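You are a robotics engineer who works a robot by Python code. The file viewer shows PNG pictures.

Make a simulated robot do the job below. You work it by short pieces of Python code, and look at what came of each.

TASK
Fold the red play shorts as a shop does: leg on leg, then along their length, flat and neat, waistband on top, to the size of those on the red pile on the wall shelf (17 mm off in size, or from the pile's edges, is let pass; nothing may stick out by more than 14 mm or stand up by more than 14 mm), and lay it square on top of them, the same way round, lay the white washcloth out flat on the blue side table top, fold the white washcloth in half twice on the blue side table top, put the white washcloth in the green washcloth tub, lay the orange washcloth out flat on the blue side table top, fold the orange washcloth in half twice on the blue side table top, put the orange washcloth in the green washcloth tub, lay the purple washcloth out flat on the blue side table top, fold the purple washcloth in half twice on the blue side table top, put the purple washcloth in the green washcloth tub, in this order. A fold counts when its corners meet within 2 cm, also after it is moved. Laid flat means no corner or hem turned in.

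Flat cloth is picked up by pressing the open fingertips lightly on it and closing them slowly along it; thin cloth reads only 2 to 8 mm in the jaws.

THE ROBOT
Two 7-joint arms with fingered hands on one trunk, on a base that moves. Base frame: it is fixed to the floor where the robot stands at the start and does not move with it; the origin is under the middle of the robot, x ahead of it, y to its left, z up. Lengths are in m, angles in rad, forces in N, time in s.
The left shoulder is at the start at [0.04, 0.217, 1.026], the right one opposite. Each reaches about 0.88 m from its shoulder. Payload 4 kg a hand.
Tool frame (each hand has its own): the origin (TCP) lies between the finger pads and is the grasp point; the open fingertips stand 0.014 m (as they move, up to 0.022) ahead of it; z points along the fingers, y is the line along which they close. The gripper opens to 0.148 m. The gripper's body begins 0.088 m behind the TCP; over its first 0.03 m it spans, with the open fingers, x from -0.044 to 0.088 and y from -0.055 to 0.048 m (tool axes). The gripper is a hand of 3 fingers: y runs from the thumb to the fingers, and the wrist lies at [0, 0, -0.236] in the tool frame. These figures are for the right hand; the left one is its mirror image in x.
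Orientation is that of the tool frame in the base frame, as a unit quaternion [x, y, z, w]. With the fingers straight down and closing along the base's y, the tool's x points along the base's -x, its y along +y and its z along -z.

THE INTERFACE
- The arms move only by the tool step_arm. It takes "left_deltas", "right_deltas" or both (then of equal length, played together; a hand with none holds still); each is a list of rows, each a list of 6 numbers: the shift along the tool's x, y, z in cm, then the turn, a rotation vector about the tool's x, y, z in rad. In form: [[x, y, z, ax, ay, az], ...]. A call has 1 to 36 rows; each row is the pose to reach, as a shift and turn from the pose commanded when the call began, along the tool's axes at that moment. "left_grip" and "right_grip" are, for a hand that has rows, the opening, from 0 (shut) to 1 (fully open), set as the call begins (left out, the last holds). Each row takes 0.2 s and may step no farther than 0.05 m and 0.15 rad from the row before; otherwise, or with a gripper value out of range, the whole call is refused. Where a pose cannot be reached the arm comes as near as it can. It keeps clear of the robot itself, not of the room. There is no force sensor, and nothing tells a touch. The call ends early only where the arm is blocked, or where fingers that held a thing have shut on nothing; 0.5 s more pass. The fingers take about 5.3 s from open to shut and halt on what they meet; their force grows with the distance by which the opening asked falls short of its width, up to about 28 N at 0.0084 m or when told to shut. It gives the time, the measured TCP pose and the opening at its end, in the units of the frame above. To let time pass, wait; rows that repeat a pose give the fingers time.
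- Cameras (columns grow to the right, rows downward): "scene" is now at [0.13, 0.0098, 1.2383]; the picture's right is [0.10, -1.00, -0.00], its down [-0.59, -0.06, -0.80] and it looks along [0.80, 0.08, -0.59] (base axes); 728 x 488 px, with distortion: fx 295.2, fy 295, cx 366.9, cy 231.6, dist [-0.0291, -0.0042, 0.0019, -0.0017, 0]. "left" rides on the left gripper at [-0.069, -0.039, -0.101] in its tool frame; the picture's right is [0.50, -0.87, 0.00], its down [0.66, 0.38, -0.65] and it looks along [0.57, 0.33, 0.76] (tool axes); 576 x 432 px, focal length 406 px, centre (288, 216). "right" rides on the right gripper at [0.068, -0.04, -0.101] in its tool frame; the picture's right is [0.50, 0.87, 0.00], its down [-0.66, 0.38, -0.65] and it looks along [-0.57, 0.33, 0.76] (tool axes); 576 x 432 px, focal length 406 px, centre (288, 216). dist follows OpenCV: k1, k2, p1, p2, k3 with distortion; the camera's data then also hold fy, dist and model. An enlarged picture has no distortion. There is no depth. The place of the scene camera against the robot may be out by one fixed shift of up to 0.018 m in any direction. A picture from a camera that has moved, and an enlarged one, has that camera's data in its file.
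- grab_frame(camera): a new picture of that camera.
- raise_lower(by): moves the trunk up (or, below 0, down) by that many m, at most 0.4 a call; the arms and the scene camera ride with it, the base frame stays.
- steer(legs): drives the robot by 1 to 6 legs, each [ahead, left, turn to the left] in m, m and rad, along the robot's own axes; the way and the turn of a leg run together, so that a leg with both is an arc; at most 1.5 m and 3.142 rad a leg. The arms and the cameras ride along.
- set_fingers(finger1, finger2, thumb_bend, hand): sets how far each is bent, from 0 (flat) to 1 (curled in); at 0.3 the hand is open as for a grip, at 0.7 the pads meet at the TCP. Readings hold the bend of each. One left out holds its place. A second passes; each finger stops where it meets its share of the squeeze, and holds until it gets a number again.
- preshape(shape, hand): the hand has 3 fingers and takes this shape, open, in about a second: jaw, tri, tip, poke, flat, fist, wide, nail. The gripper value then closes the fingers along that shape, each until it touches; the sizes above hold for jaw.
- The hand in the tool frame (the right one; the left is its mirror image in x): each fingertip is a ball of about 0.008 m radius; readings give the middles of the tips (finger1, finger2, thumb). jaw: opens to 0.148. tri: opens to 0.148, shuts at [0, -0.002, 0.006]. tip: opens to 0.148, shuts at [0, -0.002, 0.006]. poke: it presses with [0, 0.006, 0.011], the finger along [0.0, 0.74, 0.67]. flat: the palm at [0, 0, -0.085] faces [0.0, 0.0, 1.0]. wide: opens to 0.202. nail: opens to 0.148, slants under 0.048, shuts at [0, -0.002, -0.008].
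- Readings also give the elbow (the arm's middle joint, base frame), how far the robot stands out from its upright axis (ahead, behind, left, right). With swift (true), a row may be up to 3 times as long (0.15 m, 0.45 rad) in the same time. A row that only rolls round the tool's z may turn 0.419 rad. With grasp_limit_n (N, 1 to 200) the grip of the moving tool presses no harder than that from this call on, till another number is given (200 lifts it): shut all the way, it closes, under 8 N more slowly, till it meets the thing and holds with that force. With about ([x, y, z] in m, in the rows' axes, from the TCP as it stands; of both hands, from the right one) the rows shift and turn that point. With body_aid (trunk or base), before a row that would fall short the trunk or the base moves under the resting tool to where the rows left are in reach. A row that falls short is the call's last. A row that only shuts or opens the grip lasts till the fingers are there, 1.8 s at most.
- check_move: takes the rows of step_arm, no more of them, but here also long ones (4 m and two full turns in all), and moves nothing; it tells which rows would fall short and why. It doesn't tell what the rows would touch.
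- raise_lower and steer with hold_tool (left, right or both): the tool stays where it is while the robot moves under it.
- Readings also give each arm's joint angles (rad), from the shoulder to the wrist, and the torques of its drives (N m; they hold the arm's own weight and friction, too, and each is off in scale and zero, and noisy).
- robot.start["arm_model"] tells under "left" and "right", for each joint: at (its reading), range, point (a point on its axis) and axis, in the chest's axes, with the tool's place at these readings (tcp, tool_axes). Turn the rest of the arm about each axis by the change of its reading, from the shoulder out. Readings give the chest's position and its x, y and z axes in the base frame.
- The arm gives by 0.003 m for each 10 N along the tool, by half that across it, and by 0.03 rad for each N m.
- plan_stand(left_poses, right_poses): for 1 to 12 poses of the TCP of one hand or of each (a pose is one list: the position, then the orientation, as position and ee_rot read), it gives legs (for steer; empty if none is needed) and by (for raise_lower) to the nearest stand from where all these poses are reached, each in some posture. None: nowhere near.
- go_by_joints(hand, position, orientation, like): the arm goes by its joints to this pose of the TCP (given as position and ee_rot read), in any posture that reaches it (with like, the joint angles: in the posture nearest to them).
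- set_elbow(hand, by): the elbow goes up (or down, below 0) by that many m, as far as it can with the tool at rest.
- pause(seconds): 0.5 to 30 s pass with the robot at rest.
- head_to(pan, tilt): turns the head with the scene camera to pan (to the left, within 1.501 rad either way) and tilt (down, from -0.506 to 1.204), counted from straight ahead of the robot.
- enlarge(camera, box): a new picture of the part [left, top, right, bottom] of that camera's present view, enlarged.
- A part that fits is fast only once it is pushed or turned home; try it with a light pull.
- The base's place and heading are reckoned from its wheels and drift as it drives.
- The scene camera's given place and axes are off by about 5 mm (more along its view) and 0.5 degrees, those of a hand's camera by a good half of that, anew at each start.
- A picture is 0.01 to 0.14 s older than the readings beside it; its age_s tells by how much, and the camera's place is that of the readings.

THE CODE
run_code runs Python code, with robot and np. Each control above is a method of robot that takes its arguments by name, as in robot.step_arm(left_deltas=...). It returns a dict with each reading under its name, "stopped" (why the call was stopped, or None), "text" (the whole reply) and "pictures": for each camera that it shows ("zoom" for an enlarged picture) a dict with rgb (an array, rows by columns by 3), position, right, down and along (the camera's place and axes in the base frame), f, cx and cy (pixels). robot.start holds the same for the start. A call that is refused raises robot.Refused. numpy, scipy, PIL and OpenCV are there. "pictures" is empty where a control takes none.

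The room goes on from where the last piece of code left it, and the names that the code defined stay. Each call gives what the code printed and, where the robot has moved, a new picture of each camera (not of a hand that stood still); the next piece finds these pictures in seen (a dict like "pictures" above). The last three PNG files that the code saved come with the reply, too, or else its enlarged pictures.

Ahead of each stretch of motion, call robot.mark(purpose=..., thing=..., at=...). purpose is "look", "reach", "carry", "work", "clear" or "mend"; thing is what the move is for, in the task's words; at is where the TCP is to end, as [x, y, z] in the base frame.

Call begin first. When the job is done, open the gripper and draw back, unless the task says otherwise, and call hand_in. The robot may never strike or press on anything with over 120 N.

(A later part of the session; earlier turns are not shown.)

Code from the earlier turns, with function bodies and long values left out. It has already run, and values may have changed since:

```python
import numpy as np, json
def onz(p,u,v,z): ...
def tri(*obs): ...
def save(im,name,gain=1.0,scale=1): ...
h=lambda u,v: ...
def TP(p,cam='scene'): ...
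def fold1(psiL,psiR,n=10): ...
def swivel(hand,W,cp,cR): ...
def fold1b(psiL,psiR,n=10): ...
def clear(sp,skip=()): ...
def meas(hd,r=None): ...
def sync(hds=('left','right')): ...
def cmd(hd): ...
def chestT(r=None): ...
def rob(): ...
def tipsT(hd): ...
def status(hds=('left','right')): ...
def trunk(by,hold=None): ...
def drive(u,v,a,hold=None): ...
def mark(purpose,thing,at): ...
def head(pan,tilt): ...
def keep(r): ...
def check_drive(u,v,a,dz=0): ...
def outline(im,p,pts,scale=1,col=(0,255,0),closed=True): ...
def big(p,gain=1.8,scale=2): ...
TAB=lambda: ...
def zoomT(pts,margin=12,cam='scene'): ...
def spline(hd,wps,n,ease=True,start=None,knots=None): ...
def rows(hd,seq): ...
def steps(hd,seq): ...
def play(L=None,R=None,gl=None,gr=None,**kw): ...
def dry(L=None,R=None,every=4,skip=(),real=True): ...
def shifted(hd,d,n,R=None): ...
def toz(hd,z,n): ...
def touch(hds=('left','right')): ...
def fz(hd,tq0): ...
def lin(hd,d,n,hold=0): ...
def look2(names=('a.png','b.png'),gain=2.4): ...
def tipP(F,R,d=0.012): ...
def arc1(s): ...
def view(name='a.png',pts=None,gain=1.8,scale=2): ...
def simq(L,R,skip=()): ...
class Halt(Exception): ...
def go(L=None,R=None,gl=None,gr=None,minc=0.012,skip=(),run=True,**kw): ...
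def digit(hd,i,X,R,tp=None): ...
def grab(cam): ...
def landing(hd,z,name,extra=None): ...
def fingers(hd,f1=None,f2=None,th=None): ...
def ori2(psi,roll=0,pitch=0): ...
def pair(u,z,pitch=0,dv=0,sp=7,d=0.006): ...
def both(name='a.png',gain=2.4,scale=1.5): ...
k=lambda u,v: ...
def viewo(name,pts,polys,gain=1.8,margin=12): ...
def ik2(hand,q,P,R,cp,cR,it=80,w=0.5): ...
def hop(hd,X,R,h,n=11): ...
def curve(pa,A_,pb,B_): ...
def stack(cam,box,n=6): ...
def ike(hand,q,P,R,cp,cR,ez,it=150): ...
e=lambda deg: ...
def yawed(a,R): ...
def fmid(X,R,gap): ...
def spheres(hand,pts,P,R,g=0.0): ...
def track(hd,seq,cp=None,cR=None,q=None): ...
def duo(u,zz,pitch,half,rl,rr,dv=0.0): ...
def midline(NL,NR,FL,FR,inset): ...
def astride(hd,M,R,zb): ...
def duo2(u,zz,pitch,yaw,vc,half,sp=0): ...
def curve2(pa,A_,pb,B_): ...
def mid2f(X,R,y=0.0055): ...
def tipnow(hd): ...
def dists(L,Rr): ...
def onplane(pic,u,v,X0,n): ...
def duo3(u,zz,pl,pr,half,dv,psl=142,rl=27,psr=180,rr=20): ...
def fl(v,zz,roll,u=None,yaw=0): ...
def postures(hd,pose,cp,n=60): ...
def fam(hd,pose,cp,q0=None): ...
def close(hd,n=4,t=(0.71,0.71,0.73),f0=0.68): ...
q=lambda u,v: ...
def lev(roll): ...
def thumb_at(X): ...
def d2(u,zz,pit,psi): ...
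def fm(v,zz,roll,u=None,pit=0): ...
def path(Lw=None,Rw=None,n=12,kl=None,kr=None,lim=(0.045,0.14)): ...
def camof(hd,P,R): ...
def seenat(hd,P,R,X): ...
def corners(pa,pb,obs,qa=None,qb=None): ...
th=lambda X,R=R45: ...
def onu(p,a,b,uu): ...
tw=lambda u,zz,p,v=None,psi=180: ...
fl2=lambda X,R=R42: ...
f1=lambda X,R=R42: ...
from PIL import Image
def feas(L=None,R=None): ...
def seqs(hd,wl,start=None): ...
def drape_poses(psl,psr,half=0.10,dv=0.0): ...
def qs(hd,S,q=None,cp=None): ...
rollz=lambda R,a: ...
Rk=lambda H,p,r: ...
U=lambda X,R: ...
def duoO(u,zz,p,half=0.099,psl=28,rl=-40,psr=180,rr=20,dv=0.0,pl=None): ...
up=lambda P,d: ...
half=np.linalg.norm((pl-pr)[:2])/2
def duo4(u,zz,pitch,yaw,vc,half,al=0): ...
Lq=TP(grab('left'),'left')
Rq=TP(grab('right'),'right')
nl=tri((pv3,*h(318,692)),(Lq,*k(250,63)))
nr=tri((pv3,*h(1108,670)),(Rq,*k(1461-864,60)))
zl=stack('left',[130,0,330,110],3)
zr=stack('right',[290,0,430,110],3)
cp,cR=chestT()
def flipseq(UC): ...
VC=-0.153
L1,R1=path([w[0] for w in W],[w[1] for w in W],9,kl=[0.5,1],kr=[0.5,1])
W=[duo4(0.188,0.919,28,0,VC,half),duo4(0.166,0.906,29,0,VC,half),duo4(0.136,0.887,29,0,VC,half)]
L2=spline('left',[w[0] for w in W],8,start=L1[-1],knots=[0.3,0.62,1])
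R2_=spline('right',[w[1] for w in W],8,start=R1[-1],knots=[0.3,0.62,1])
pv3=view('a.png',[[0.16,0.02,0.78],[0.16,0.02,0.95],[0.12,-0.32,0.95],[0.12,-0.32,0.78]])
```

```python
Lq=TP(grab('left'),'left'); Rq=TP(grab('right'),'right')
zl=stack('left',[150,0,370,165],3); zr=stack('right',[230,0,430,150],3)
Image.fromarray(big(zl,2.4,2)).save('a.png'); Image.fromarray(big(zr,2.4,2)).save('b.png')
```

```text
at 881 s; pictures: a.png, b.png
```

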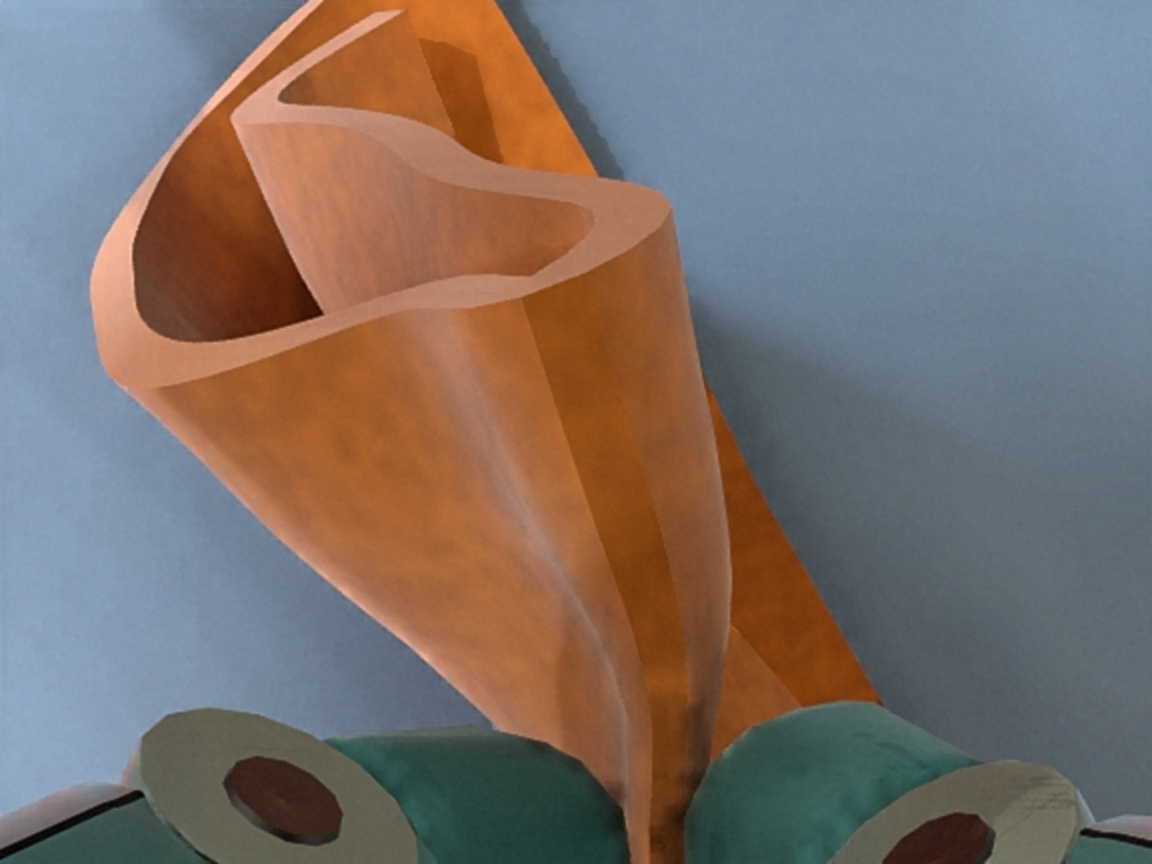

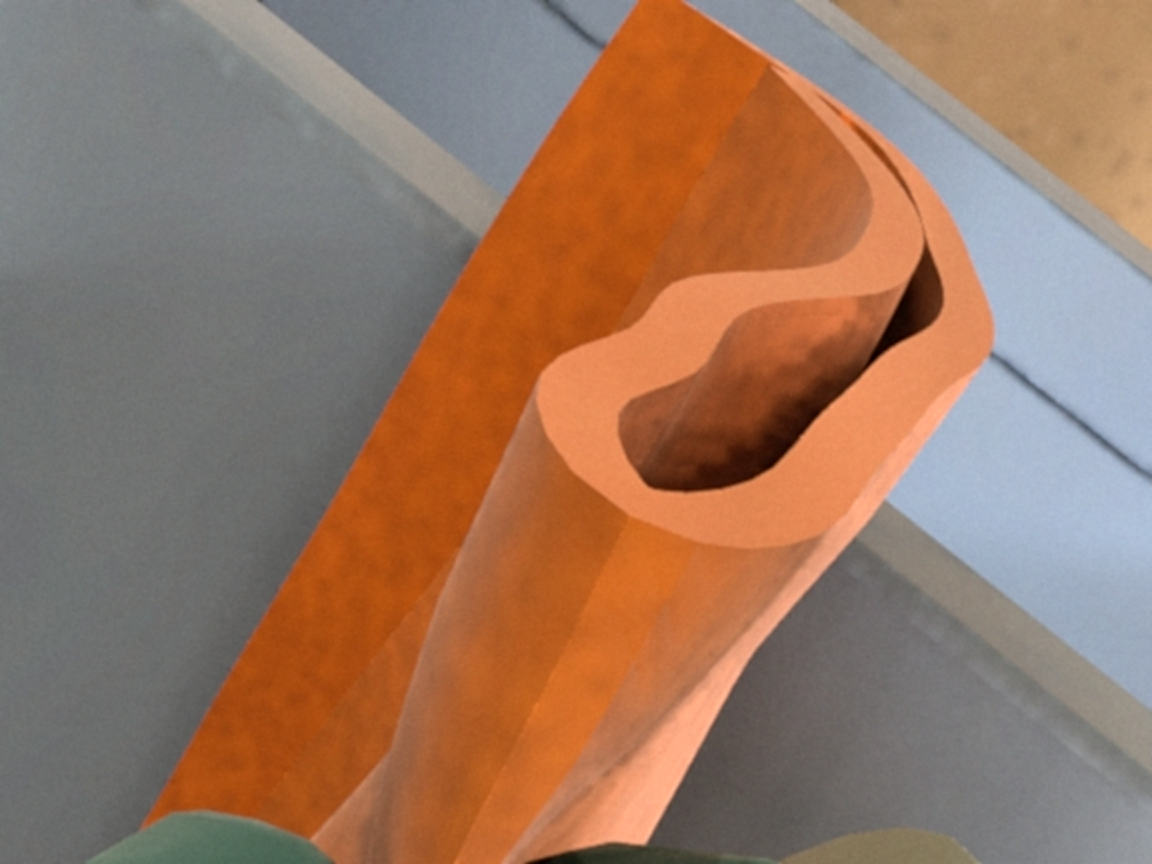

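```python
print('right end: bottom',[np.round(onz(zr,*h(*p_),0.7845),4) for p_ in ((640,0),(470,255),(160,800))])
for z_ in (0.789,0.793): print(' top',z_,[np.round(onz(zr,*h(*p_),z_),4) for p_ in ((770,66),(650,280),(430,590),(280,780))])
print('left end: bottom',[np.round(onz(zl,*h(*p_),0.7845),4) for p_ in ((497,0),(597,175),(880,700))])
for z_ in (0.789,0.795,0.80): print(' top',z_,[np.round(onz(zl,*h(*p_),z_),4) for p_ in ((404,10),(452,130),(735,630),(800,703))])
print('left side hem bottom',[np.round(onz(zl,*h(*p_),0.7845),4) for p_ in ((322,0),(250,70))])
```

```text
right end: bottom [array([ 0.1871, -0.2769,  0.7845]), array([ 0.1885, -0.2514,  0.7845]), array([ 0.1872, -0.1864,  0.7845])]
 top 0.789 [array([ 0.1732, -0.2797,  0.789 ]), array([ 0.1719, -0.2605,  0.789 ]), array([ 0.1735, -0.2257,  0.789 ]), array([ 0.176 , -0.1998,  0.789 ])]
 top 0.793 [array([ 0.1723, -0.2802,  0.793 ]), array([ 0.171 , -0.2614,  0.793 ]), array([ 0.1725, -0.2273,  0.793 ]), array([ 0.175 , -0.2018,  0.793 ])]
left end: bottom [array([ 0.1927, -0.0331,  0.7845]), array([ 0.1925, -0.0516,  0.7845]), array([ 0.19  , -0.1187,  0.7845])]
 top 0.789 [array([ 0.183 , -0.0282,  0.789 ]), array([ 0.1809, -0.0389,  0.789 ]), array([ 0.1783, -0.0977,  0.789 ]), array([ 0.1802, -0.1098,  0.789 ])]
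 top 0.795 [array([ 0.1813, -0.0274,  0.795 ]), array([ 0.1792, -0.0378,  0.795 ]), array([ 0.1767, -0.0949,  0.795 ]), array([ 0.1786, -0.1067,  0.795 ])]
 top 0.8 [array([ 0.1798, -0.0267,  0.8   ]), array([ 0.1778, -0.0369,  0.8   ]), array([ 0.1754, -0.0926,  0.8   ]), array([ 0.1773, -0.1042,  0.8   ])]
left side hem bottom [array([ 0.178 , -0.0239,  0.7845]), array([ 0.1686, -0.0248,  0.7845])]
at 881 s; pictures: none, as the robot has not moved
```

```python
for uu,pp in ((0.115,0),(0.11,-10),(0.10,-20),(0.09,-20),(0.09,-30)):
    W=[duo4(uu,0.893,pp,0,VC,half)]
    L_,R_=path([w[0] for w in W],[w[1] for w in W],8)
    print(uu,pp,feas(L_,R_),simq(L_,R_,('top',)),np.round(qs('left',L_)[-1],2))
```

```text
0.115 0 ok ((0.067, 'shelf', 12, 'left', 7), (0.065, 12, 12, 0), np.float64(0.0)) [ 1.79 -0.1  -1.68  0.87 -1.97  1.98  0.32  0.  ]
0.11 -10 ok ((0.033, 'shelf', 12, 'left', 7), (0.065, 12, 12, 0), np.float64(0.0002)) [ 1.78 -0.27 -1.81  0.42 -1.89  2.21 -0.09  0.  ]
0.1 -20 ['left hand would fall short: row 8, 9 (row 8: joint 2 at its end (1 is at the shoulder); short by 0.002 m and 0.105 rad; no clear posture reaches the l'] ((0.014, 'shelf', 12, 'right', 8), (0.065, 12, 12, 0), np.float64(0.025)) [ 1.75 -0.37 -2.5   0.06 -1.35  2.49 -0.47  0.02]
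0.09 -20 ['left hand would fall short: row 8, 9 (row 8: the arm is stretched; short by 0.002 m and 0.052 rad; no clear posture reaches the last pose from here; i'] ((0.021, 'shelf', 12, 'right', 8), (0.065, 12, 12, 0), np.float64(0.0139)) [ 1.75 -0.37 -2.51  0.09 -1.35  2.51 -0.48  0.01]
0.09 -30 ['left hand would fall short: row 8, 9, 10 (row 8: joint 2 at its end (1 is at the shoulder); short by 0.005 m and 0.175 rad; no clear posture reaches t'] ((0.013, 'shelf', 12, 'right', 7), (0.065, 12, 12, 0), np.float64(0.0494)) [ 1.8  -0.33 -2.44  0.26 -1.22  2.42 -0.35  0.05]
at 881 s; pictures: scene
```

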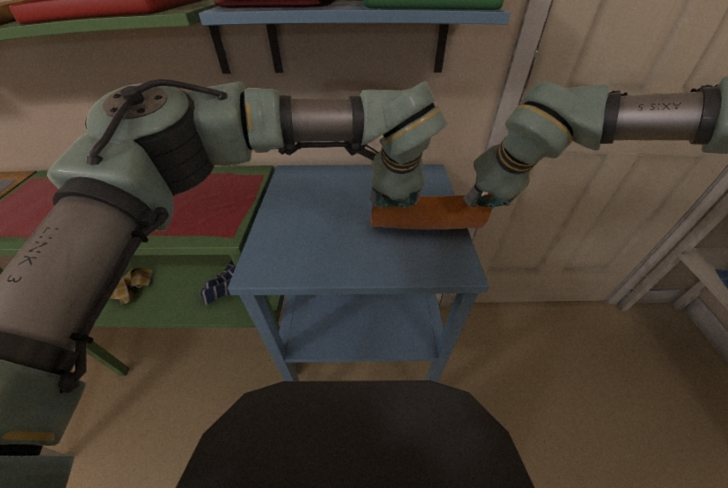

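```python
W=[duo4(0.112,0.892,8,0,VC,half),duo4(0.104,0.888,-10,0,VC,half)]
L_,R_=path([w[0] for w in W],[w[1] for w in W],8,kl=[0.55,1],kr=[0.55,1])
go(L_,R_,skip=('top',))
touch()
both('b.png',2.2)
Lq=TP(grab('left'),'left'); Rq=TP(grab('right'),'right')
```

```text
plan: rows 8 room (0.041, 'shelf', 12, 'left', 7) arms (0.065, 12, 12, 0) ik 0.0001
  left zc 0.8939 err [ 3.  -1.8  0.7] rot [-0.002 -0.001 -0.001] tips z [0.8884 0.8896 0.8868] gap 0.0044 tq [20.93, 0.86, 3.52, -2.23, 0.06]
  right zc 0.8939 err [ 2.4  0.5 -0.2] rot [ 0.003 -0.002 -0.002] tips z [0.8886 0.8878 0.8868] gap 0.0033 tq [23.45, -1.35, 6.47, -4.07, 0.18]
at 883 s; pictures: scene, right, left, b.png
```

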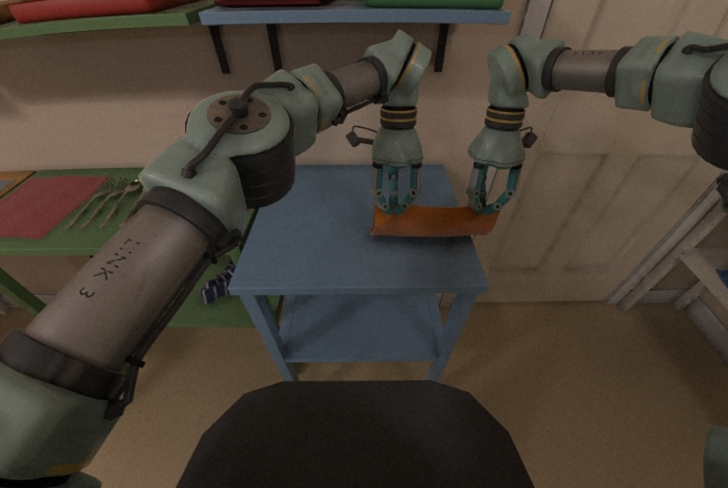

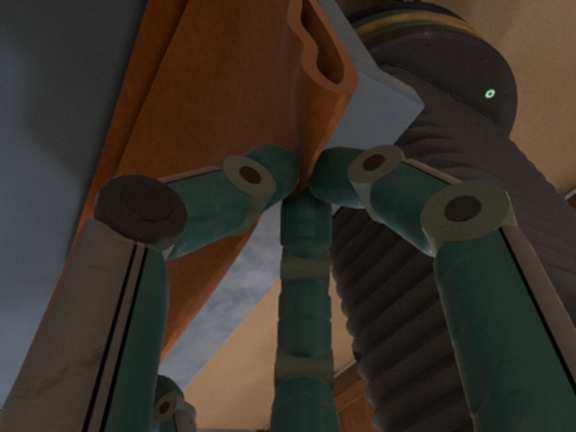

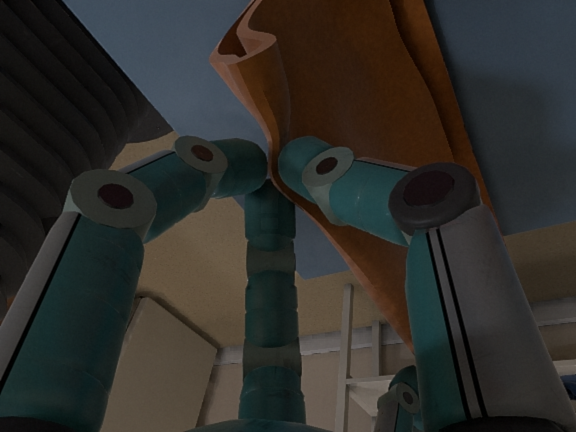

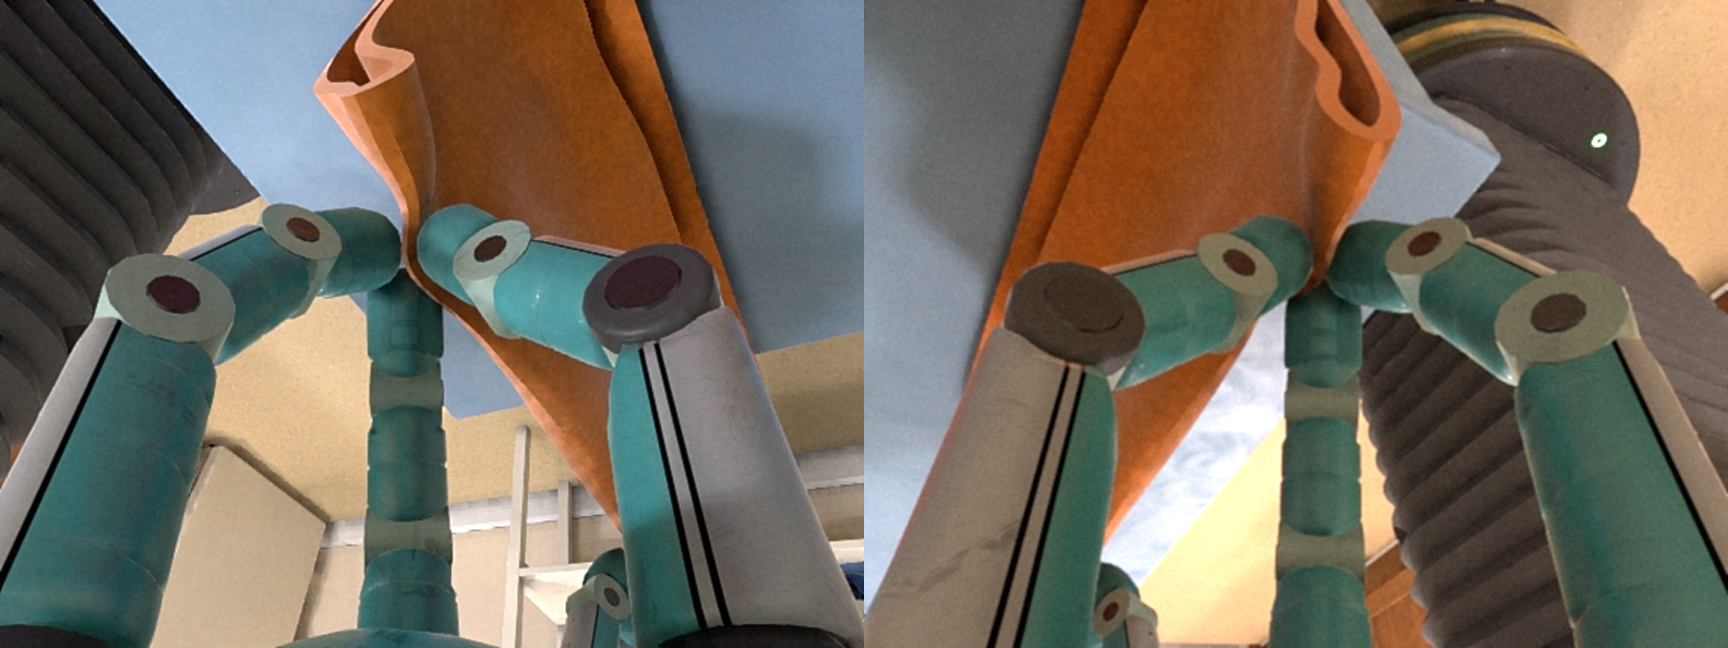

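```python
kr_=lambda x,y:k(x-864,y)
print('right: bottom',[np.round(onz(Rq,*kr_(*p_),0.7845),4) for p_ in ((1085,0),(1040,160),(990,310))])
print('       top',[np.round(onz(Rq,*kr_(*p_),0.790),4) for p_ in ((1147,0),(1095,125),(1045,245))])
print('left: bottom',[np.round(onz(Lq,*k(*p_),0.7845),4) for p_ in ((636,0),(680,130),(715,255))])
print('       top',[np.round(onz(Lq,*k(*p_),0.790),4) for p_ in ((585,0),(607,70),(645,135),(678,230))])
```

```text
right: bottom [array([ 0.1634, -0.2367,  0.7845]), array([ 0.1619, -0.1783,  0.7845]), array([ 0.1627, -0.0982,  0.7845])]
       top [array([ 0.1478, -0.2468,  0.79  ]), array([ 0.1494, -0.2022,  0.79  ]), array([ 0.1514, -0.1461,  0.79  ])]
left: bottom [array([ 0.1637, -0.0712,  0.7845]), array([ 0.1644, -0.1185,  0.7845]), array([ 0.1626, -0.1779,  0.7845])]
       top [array([ 0.1509, -0.0625,  0.79  ]), array([ 0.1497, -0.0852,  0.79  ]), array([ 0.1538, -0.1122,  0.79  ]), array([ 0.1533, -0.1557,  0.79  ])]
at 883 s; pictures: none, as the robot has not moved
```

```python
W=[duo4(0.130,0.903,0,0,VC,half),duo4(0.160,0.906,10,0,VC,half)]
L_,R_=path([w[0] for w in W],[w[1] for w in W],8,kl=[0.5,1],kr=[0.5,1])
go(L_,R_,skip=('top',))
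touch()
both('b.png',2.2)
Lq=TP(grab('left'),'left'); Rq=TP(grab('right'),'right')
```

```text
plan: rows 8 room (0.041, 'shelf', 12, 'left', 0) arms (0.065, 12, 12, 0) ik 0.0001
  left zc 0.9119 err [ 1.  -0.7  0.2] rot [-0.001 -0.002 -0.001] tips z [0.9043 0.9044 0.9079] gap 0.0042 tq [20.53, 1.92, 5.15, -1.74, -0.18]
  right zc 0.9119 err [ 2.2  0.7 -0.7] rot [ 0.     0.002 -0.003] tips z [0.9033 0.9032 0.9074] gap 0.0033 tq [23.29, -1.24, 7.82, -4.07, -0.06]
at 887 s; pictures: scene, right, left, b.png
```

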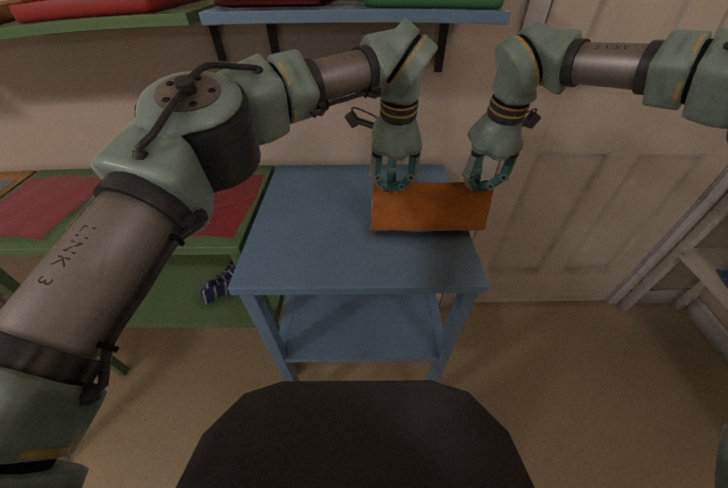

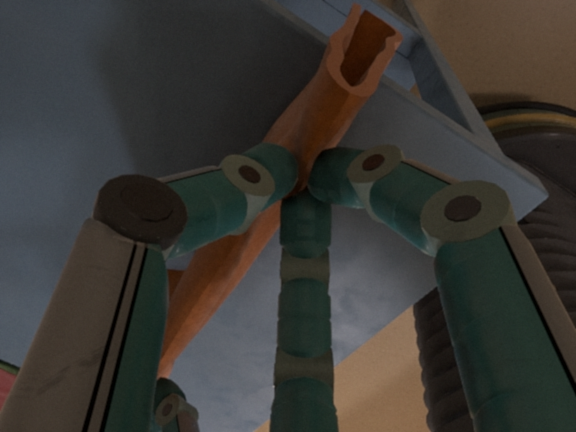

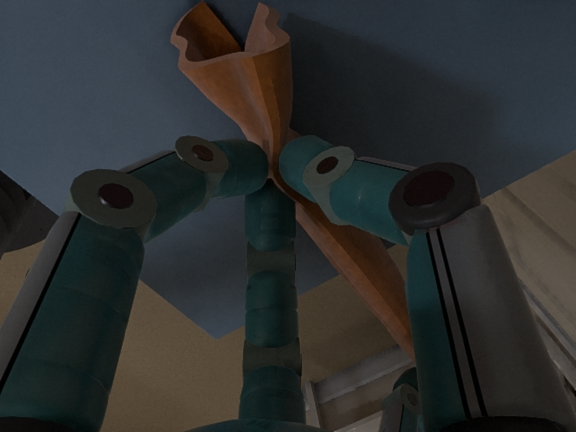

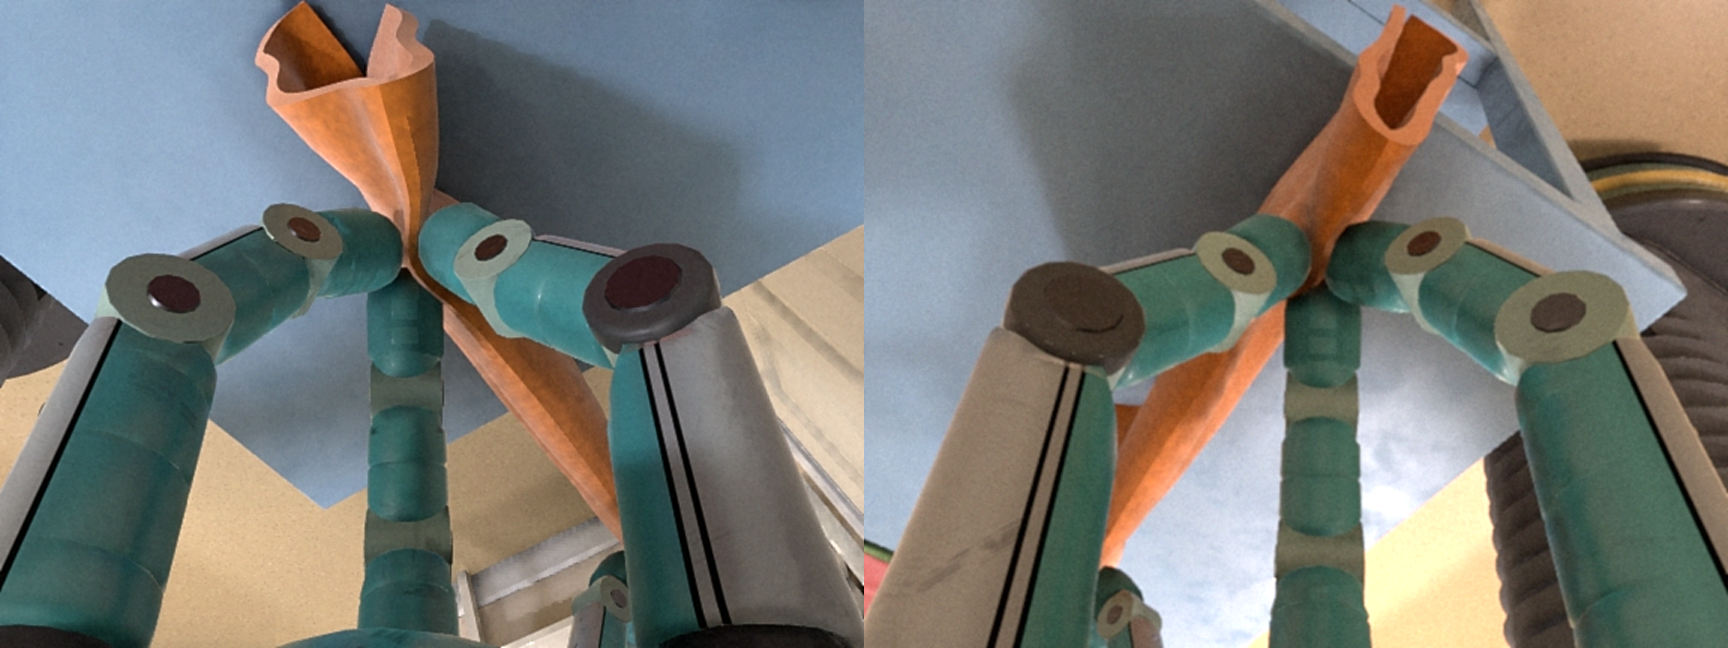

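```python
print('left bottom',[np.round(onz(Lq,*k(*p_),0.7845),4) for p_ in ((303,2),(360,70))])
print('left top corner',tri((Lq,*k(390,6)),(Rq,*kr_(1118,405))),[np.round(onz(Lq,*k(390,6),z_),4) for z_ in (0.79,0.80)])
print('right bottom corner',[np.round(onz(Rq,*kr_(*p_),0.7845),4) for p_ in ((1408,14),(1450,40))])
print('right top corner',[np.round(onz(Rq,*kr_(1398,7),z_),4) for z_ in (0.787,0.795)])
zl=stack('left',[150,0,370,165],3); zr=stack('right',[230,0,430,150],3)
save(np.concatenate([big(zl,2.4,1.4),big(zr,2.4,1.4)],1),'a.png')
pv3=view('b.png',[[0.16,0.02,0.78],[0.16,0.02,0.95],[0.12,-0.32,0.95],[0.12,-0.32,0.78]])
```

```text
left bottom [array([ 0.1614, -0.0226,  0.7845]), array([ 0.1653, -0.0512,  0.7845])]
left top corner (array([ 0.1846, -0.0382,  0.7913]), [0.0015, 0.0015]) [array([ 0.1861, -0.0384,  0.79  ]), array([ 0.186 , -0.0367,  0.8   ])]
right bottom corner [array([ 0.1633, -0.2779,  0.7845]), array([ 0.1461, -0.2788,  0.7845])]
right top corner [array([ 0.1676, -0.2782,  0.787 ]), array([ 0.1682, -0.2792,  0.795 ])]
at 887 s; pictures: a.png, b.png
```

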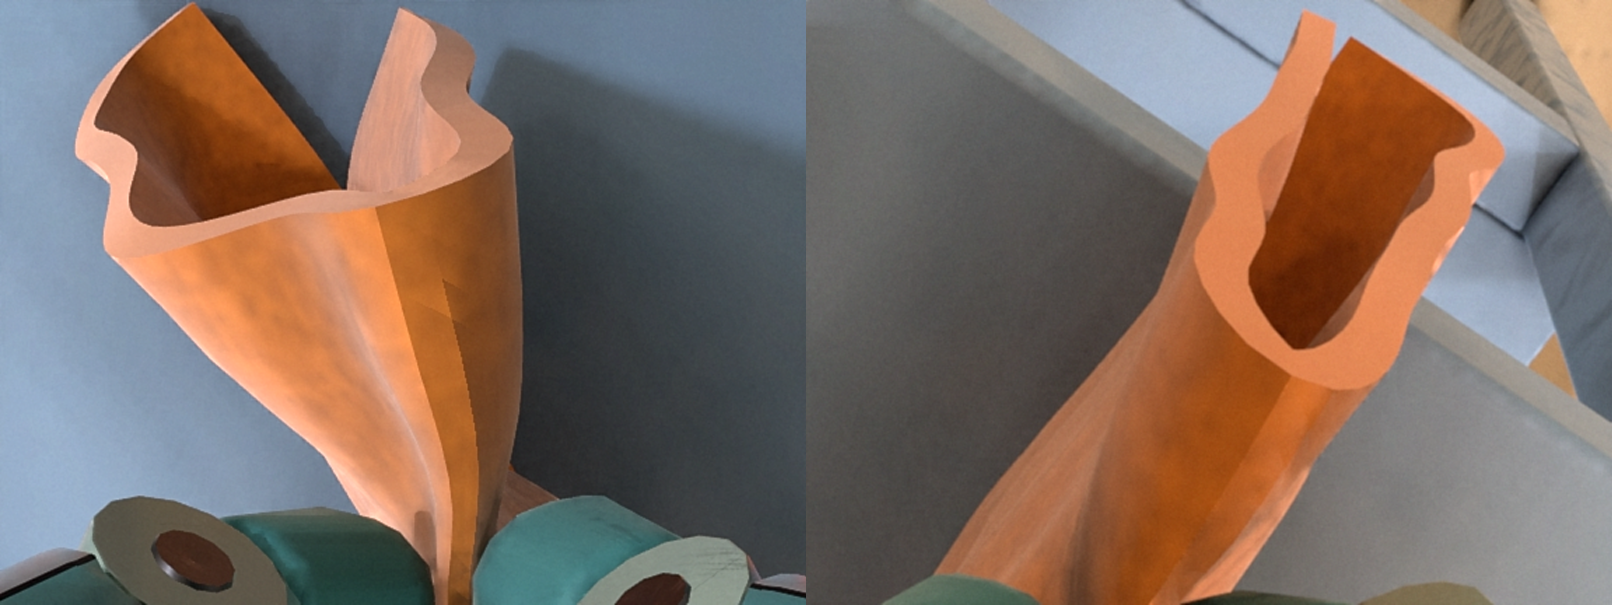

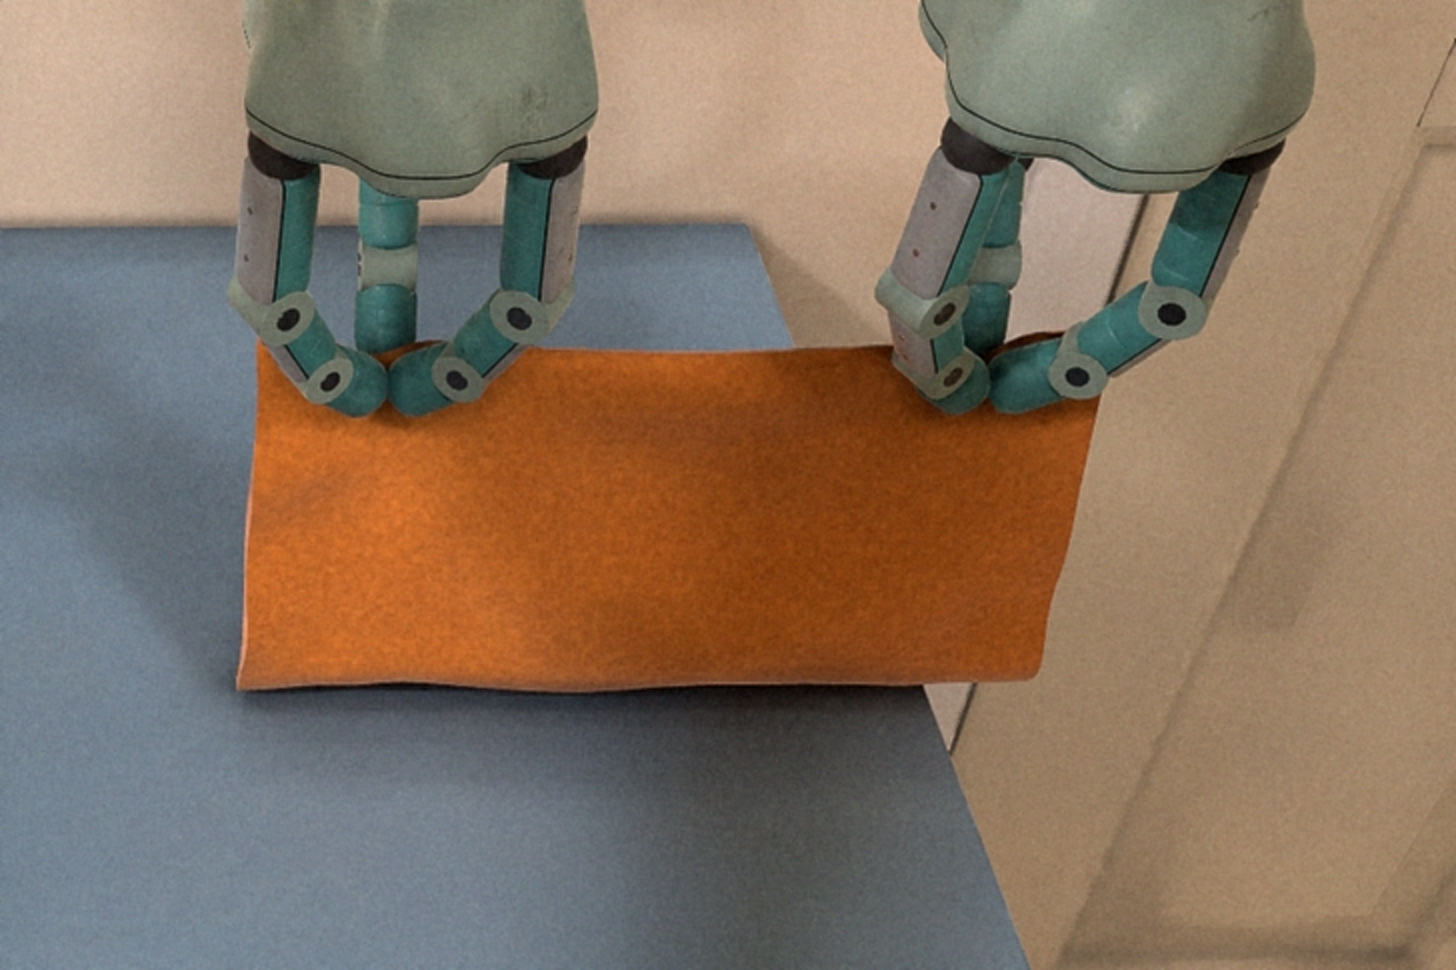

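```python
V2_=VC+0.011
W=[duo4(0.151,0.903,10,0,V2_,half),duo4(0.135,0.892,10,0,V2_,half),duo4(0.105,0.866,10,0,V2_,half)]
L_,R_=path([w[0] for w in W],[w[1] for w in W],9,kl=[0.3,0.58,1],kr=[0.3,0.58,1])
go(L_,R_,skip=('top',))
touch()
both('b.png',2.2)
Lq=TP(grab('left'),'left'); Rq=TP(grab('right'),'right')
```

```text
plan: rows 9 room (0.062, 'shelf', 12, 'left', 0) arms (0.065, 12, 12, 0) ik 0.0002
  left zc 0.8719 err [ 1.  -0.7 -0. ] rot [ 0.001 -0.003 -0.001] tips z [0.8641 0.8642 0.8677] gap 0.0042 tq [19.44, 1.16, 6.4, -1.6, -0.11]
  right zc 0.8719 err [ 2.   0.4 -0.8] rot [ 0.     0.002 -0.003] tips z [0.8631 0.8631 0.8673] gap 0.0033 tq [19.78, -0.76, 8.65, -3.12, -0.06]
at 889 s; pictures: scene, right, left, b.png
```

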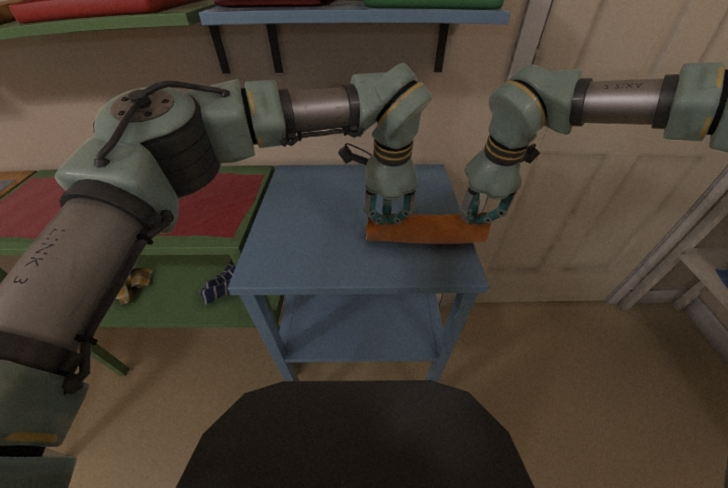

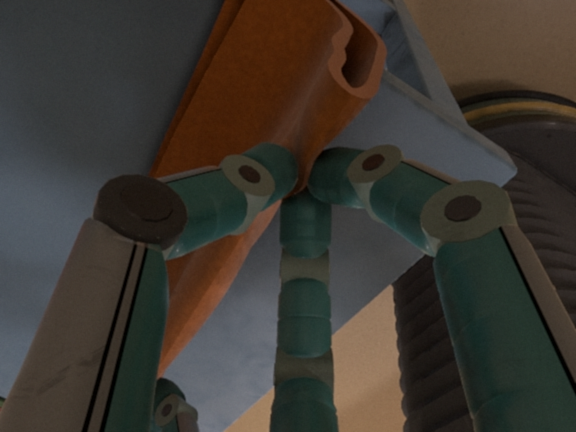

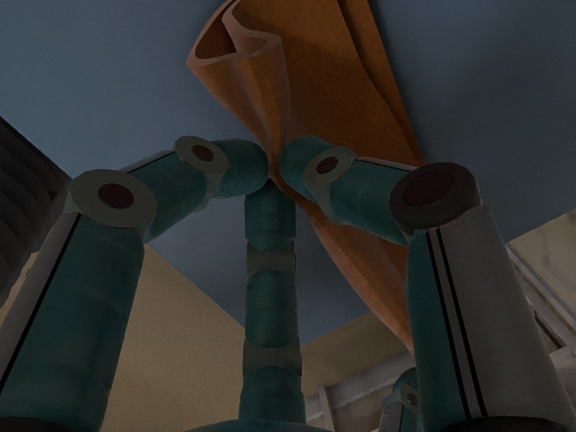

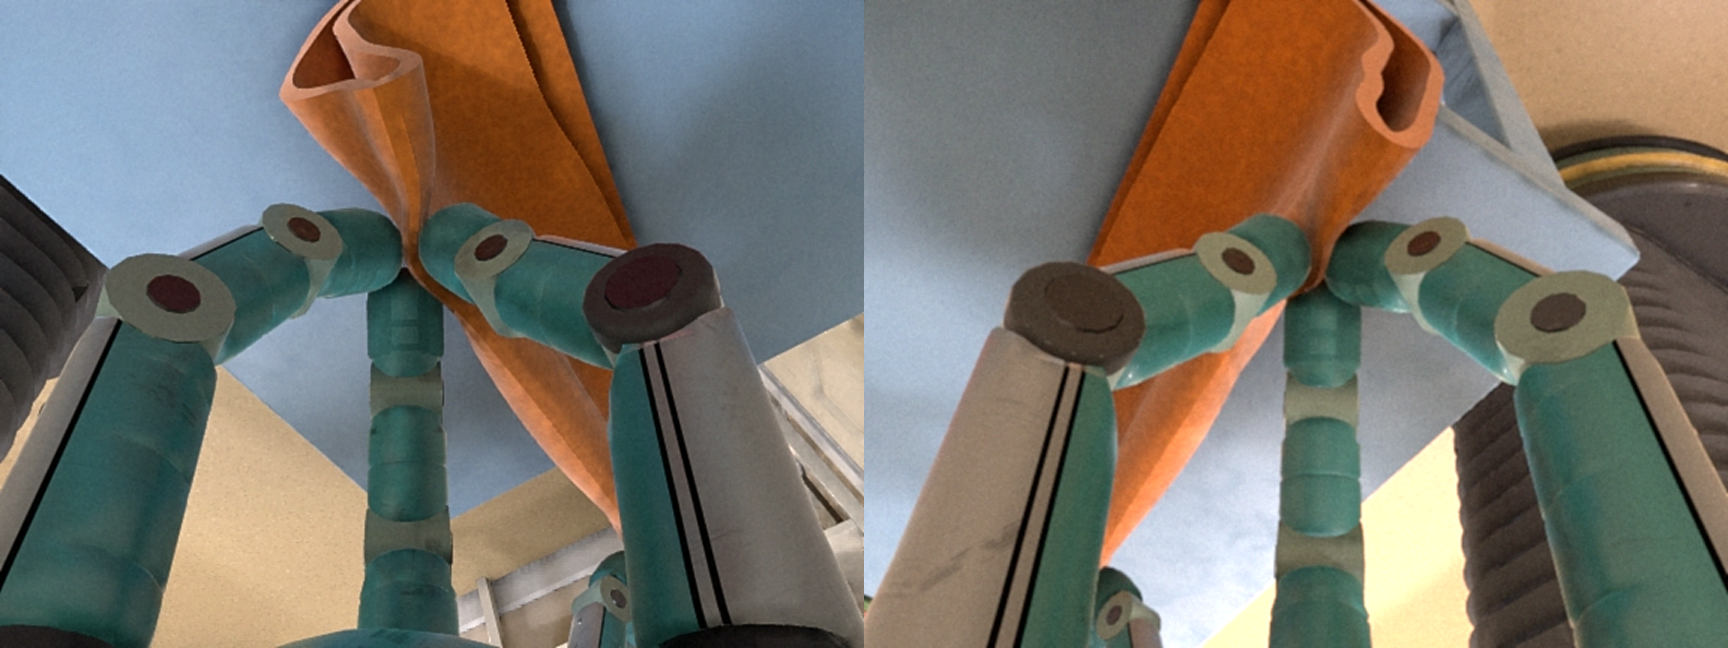

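```python
print('right: bottom',[np.round(onz(Rq,*kr_(*p_),0.7845),4) for p_ in ((1198,0),(1150,115),(1092,255))])
print('       top',[np.round(onz(Rq,*kr_(*p_),0.790),4) for p_ in ((1228,0),(1172,105),(1105,240))])
print('left: bottom',[np.round(onz(Lq,*k(*p_),0.7845),4) for p_ in ((552,0),(590,115),(632,235))])
print('       top',[np.round(onz(Lq,*k(*p_),0.790),4) for p_ in ((507,0),(530,65),(565,135),(615,220))])
```

```text
right: bottom [array([ 0.1663, -0.2435,  0.7845]), array([ 0.1661, -0.2037,  0.7845]), array([ 0.1657, -0.1393,  0.7845])]
       top [array([ 0.1577, -0.2496,  0.79  ]), array([ 0.1601, -0.2133,  0.79  ]), array([ 0.1625, -0.1531,  0.79  ])]
left: bottom [array([ 0.1732, -0.0457,  0.7845]), array([ 0.1707, -0.0847,  0.7845]), array([ 0.168 , -0.1378,  0.7845])]
       top [array([ 0.1605, -0.0371,  0.79  ]), array([ 0.1588, -0.057 ,  0.79  ]), array([ 0.1597, -0.0835,  0.79  ]), array([ 0.1635, -0.1237,  0.79  ])]
at 889 s; pictures: none, as the robot has not moved
```

```python
W=[duo4(0.135,0.893,11,0,V2_,half),duo4(0.158,0.907,13,0,V2_,half),duo4(0.184,0.908,15,-1,V2_,half)]
L_,R_=path([w[0] for w in W],[w[1] for w in W],9,kl=[0.38,0.68,1],kr=[0.38,0.68,1])
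go(L_,R_,skip=('top',))
both('b.png',2.2)
Lq=TP(grab('left'),'left'); Rq=TP(grab('right'),'right')
pv3=view('a.png',[[0.16,0.02,0.78],[0.16,0.02,0.95],[0.12,-0.32,0.95],[0.12,-0.32,0.78]])
```

```text
plan: rows 9 room (0.057, 'shelf', 12, 'left', 8) arms (0.065, 12, 12, 1) ik 0.0002
at 893 s; pictures: scene, right, left, b.png, a.png
```

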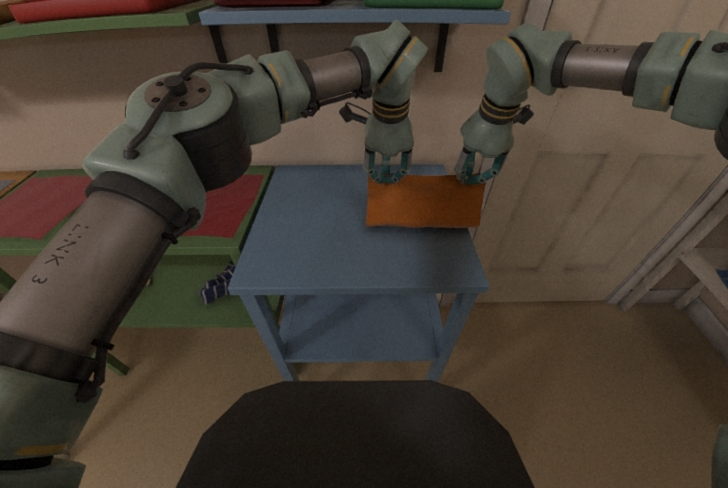

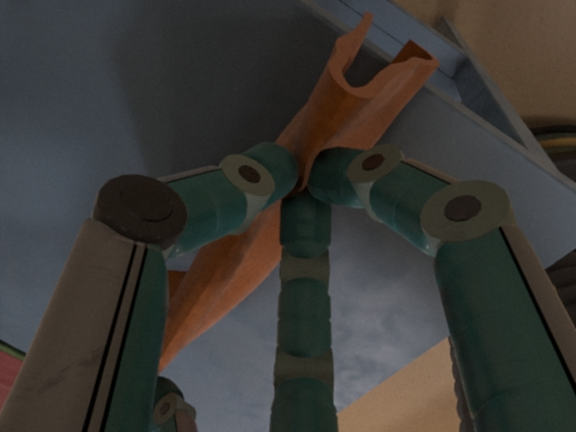

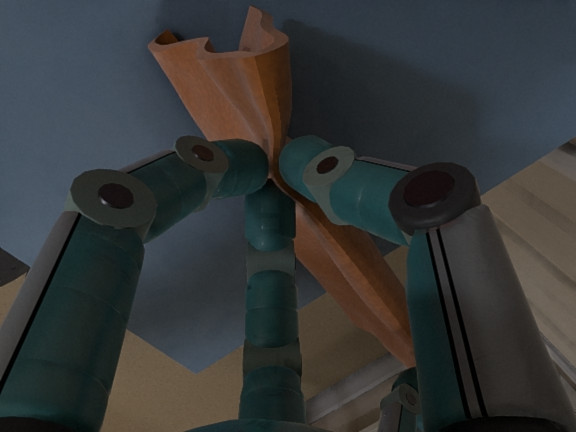

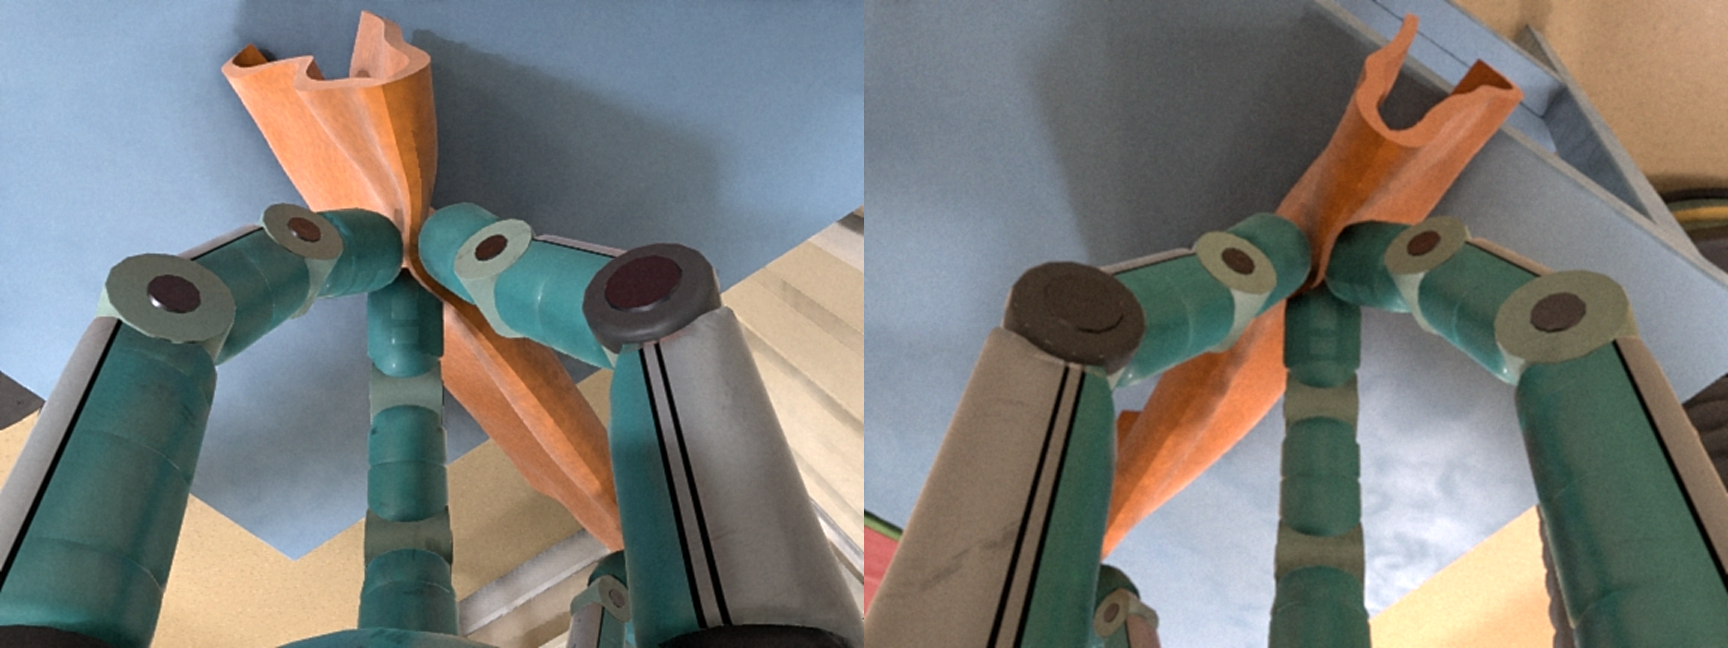

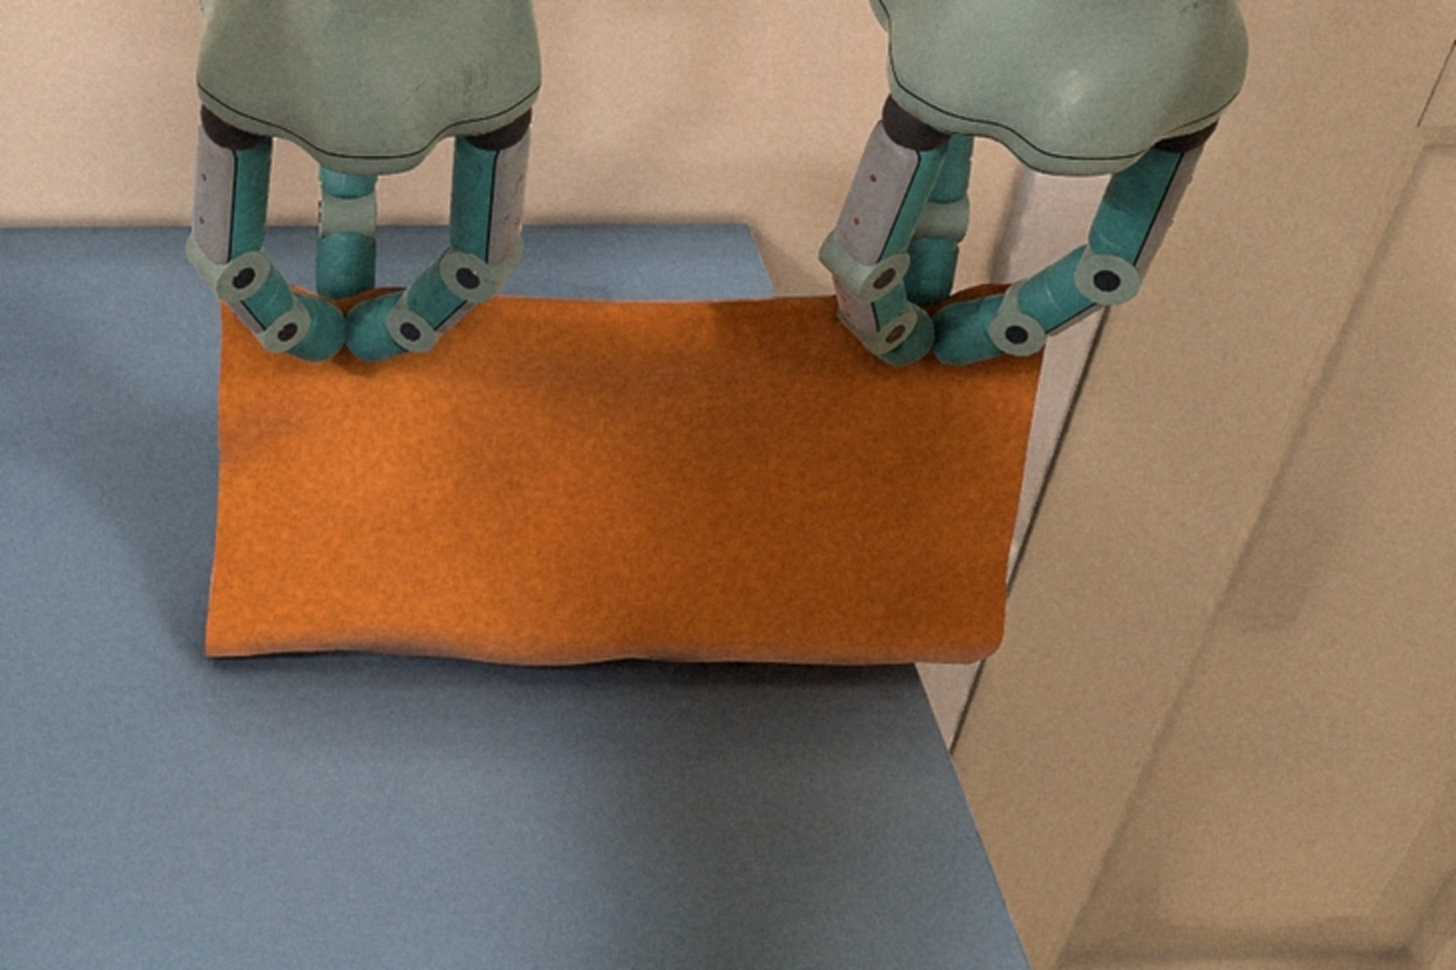

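```python
print('left bottom',np.round(onz(Lq,*k(250,45),0.7845),4),'right bottom',np.round(onz(Rq,*kr_(1480,61),0.7845),4))
print('left top corner',tri((Lq,*k(366,13)),(Rq,*kr_(1120,411))),'right top',np.round(onz(Rq,*kr_(1411,16),0.79),4))
W=[duo4(0.169,0.903,13,-2,V2_,half),duo4(0.151,0.892,12,-2,V2_,half),duo4(0.120,0.866,10,-2,V2_,half)]
L_,R_=path([w[0] for w in W],[w[1] for w in W],9,kl=[0.3,0.58,1],kr=[0.3,0.58,1])
go(L_,R_,skip=('top',))
both('b.png',2.2)
Lq=TP(grab('left'),'left'); Rq=TP(grab('right'),'right')
```

```text
left bottom [ 0.1742 -0.013   0.7845] right bottom [ 0.1655 -0.2677  0.7845]
left top corner (array([ 0.2143, -0.0252,  0.7969]), [0.0006, 0.0006]) right top [ 0.1944 -0.2674  0.79  ]
plan: rows 9 room (0.058, 'shelf', 12, 'left', 0) arms (0.065, 12, 12, 0) ik 0.0002
at 895 s; pictures: scene, right, left, b.png
```

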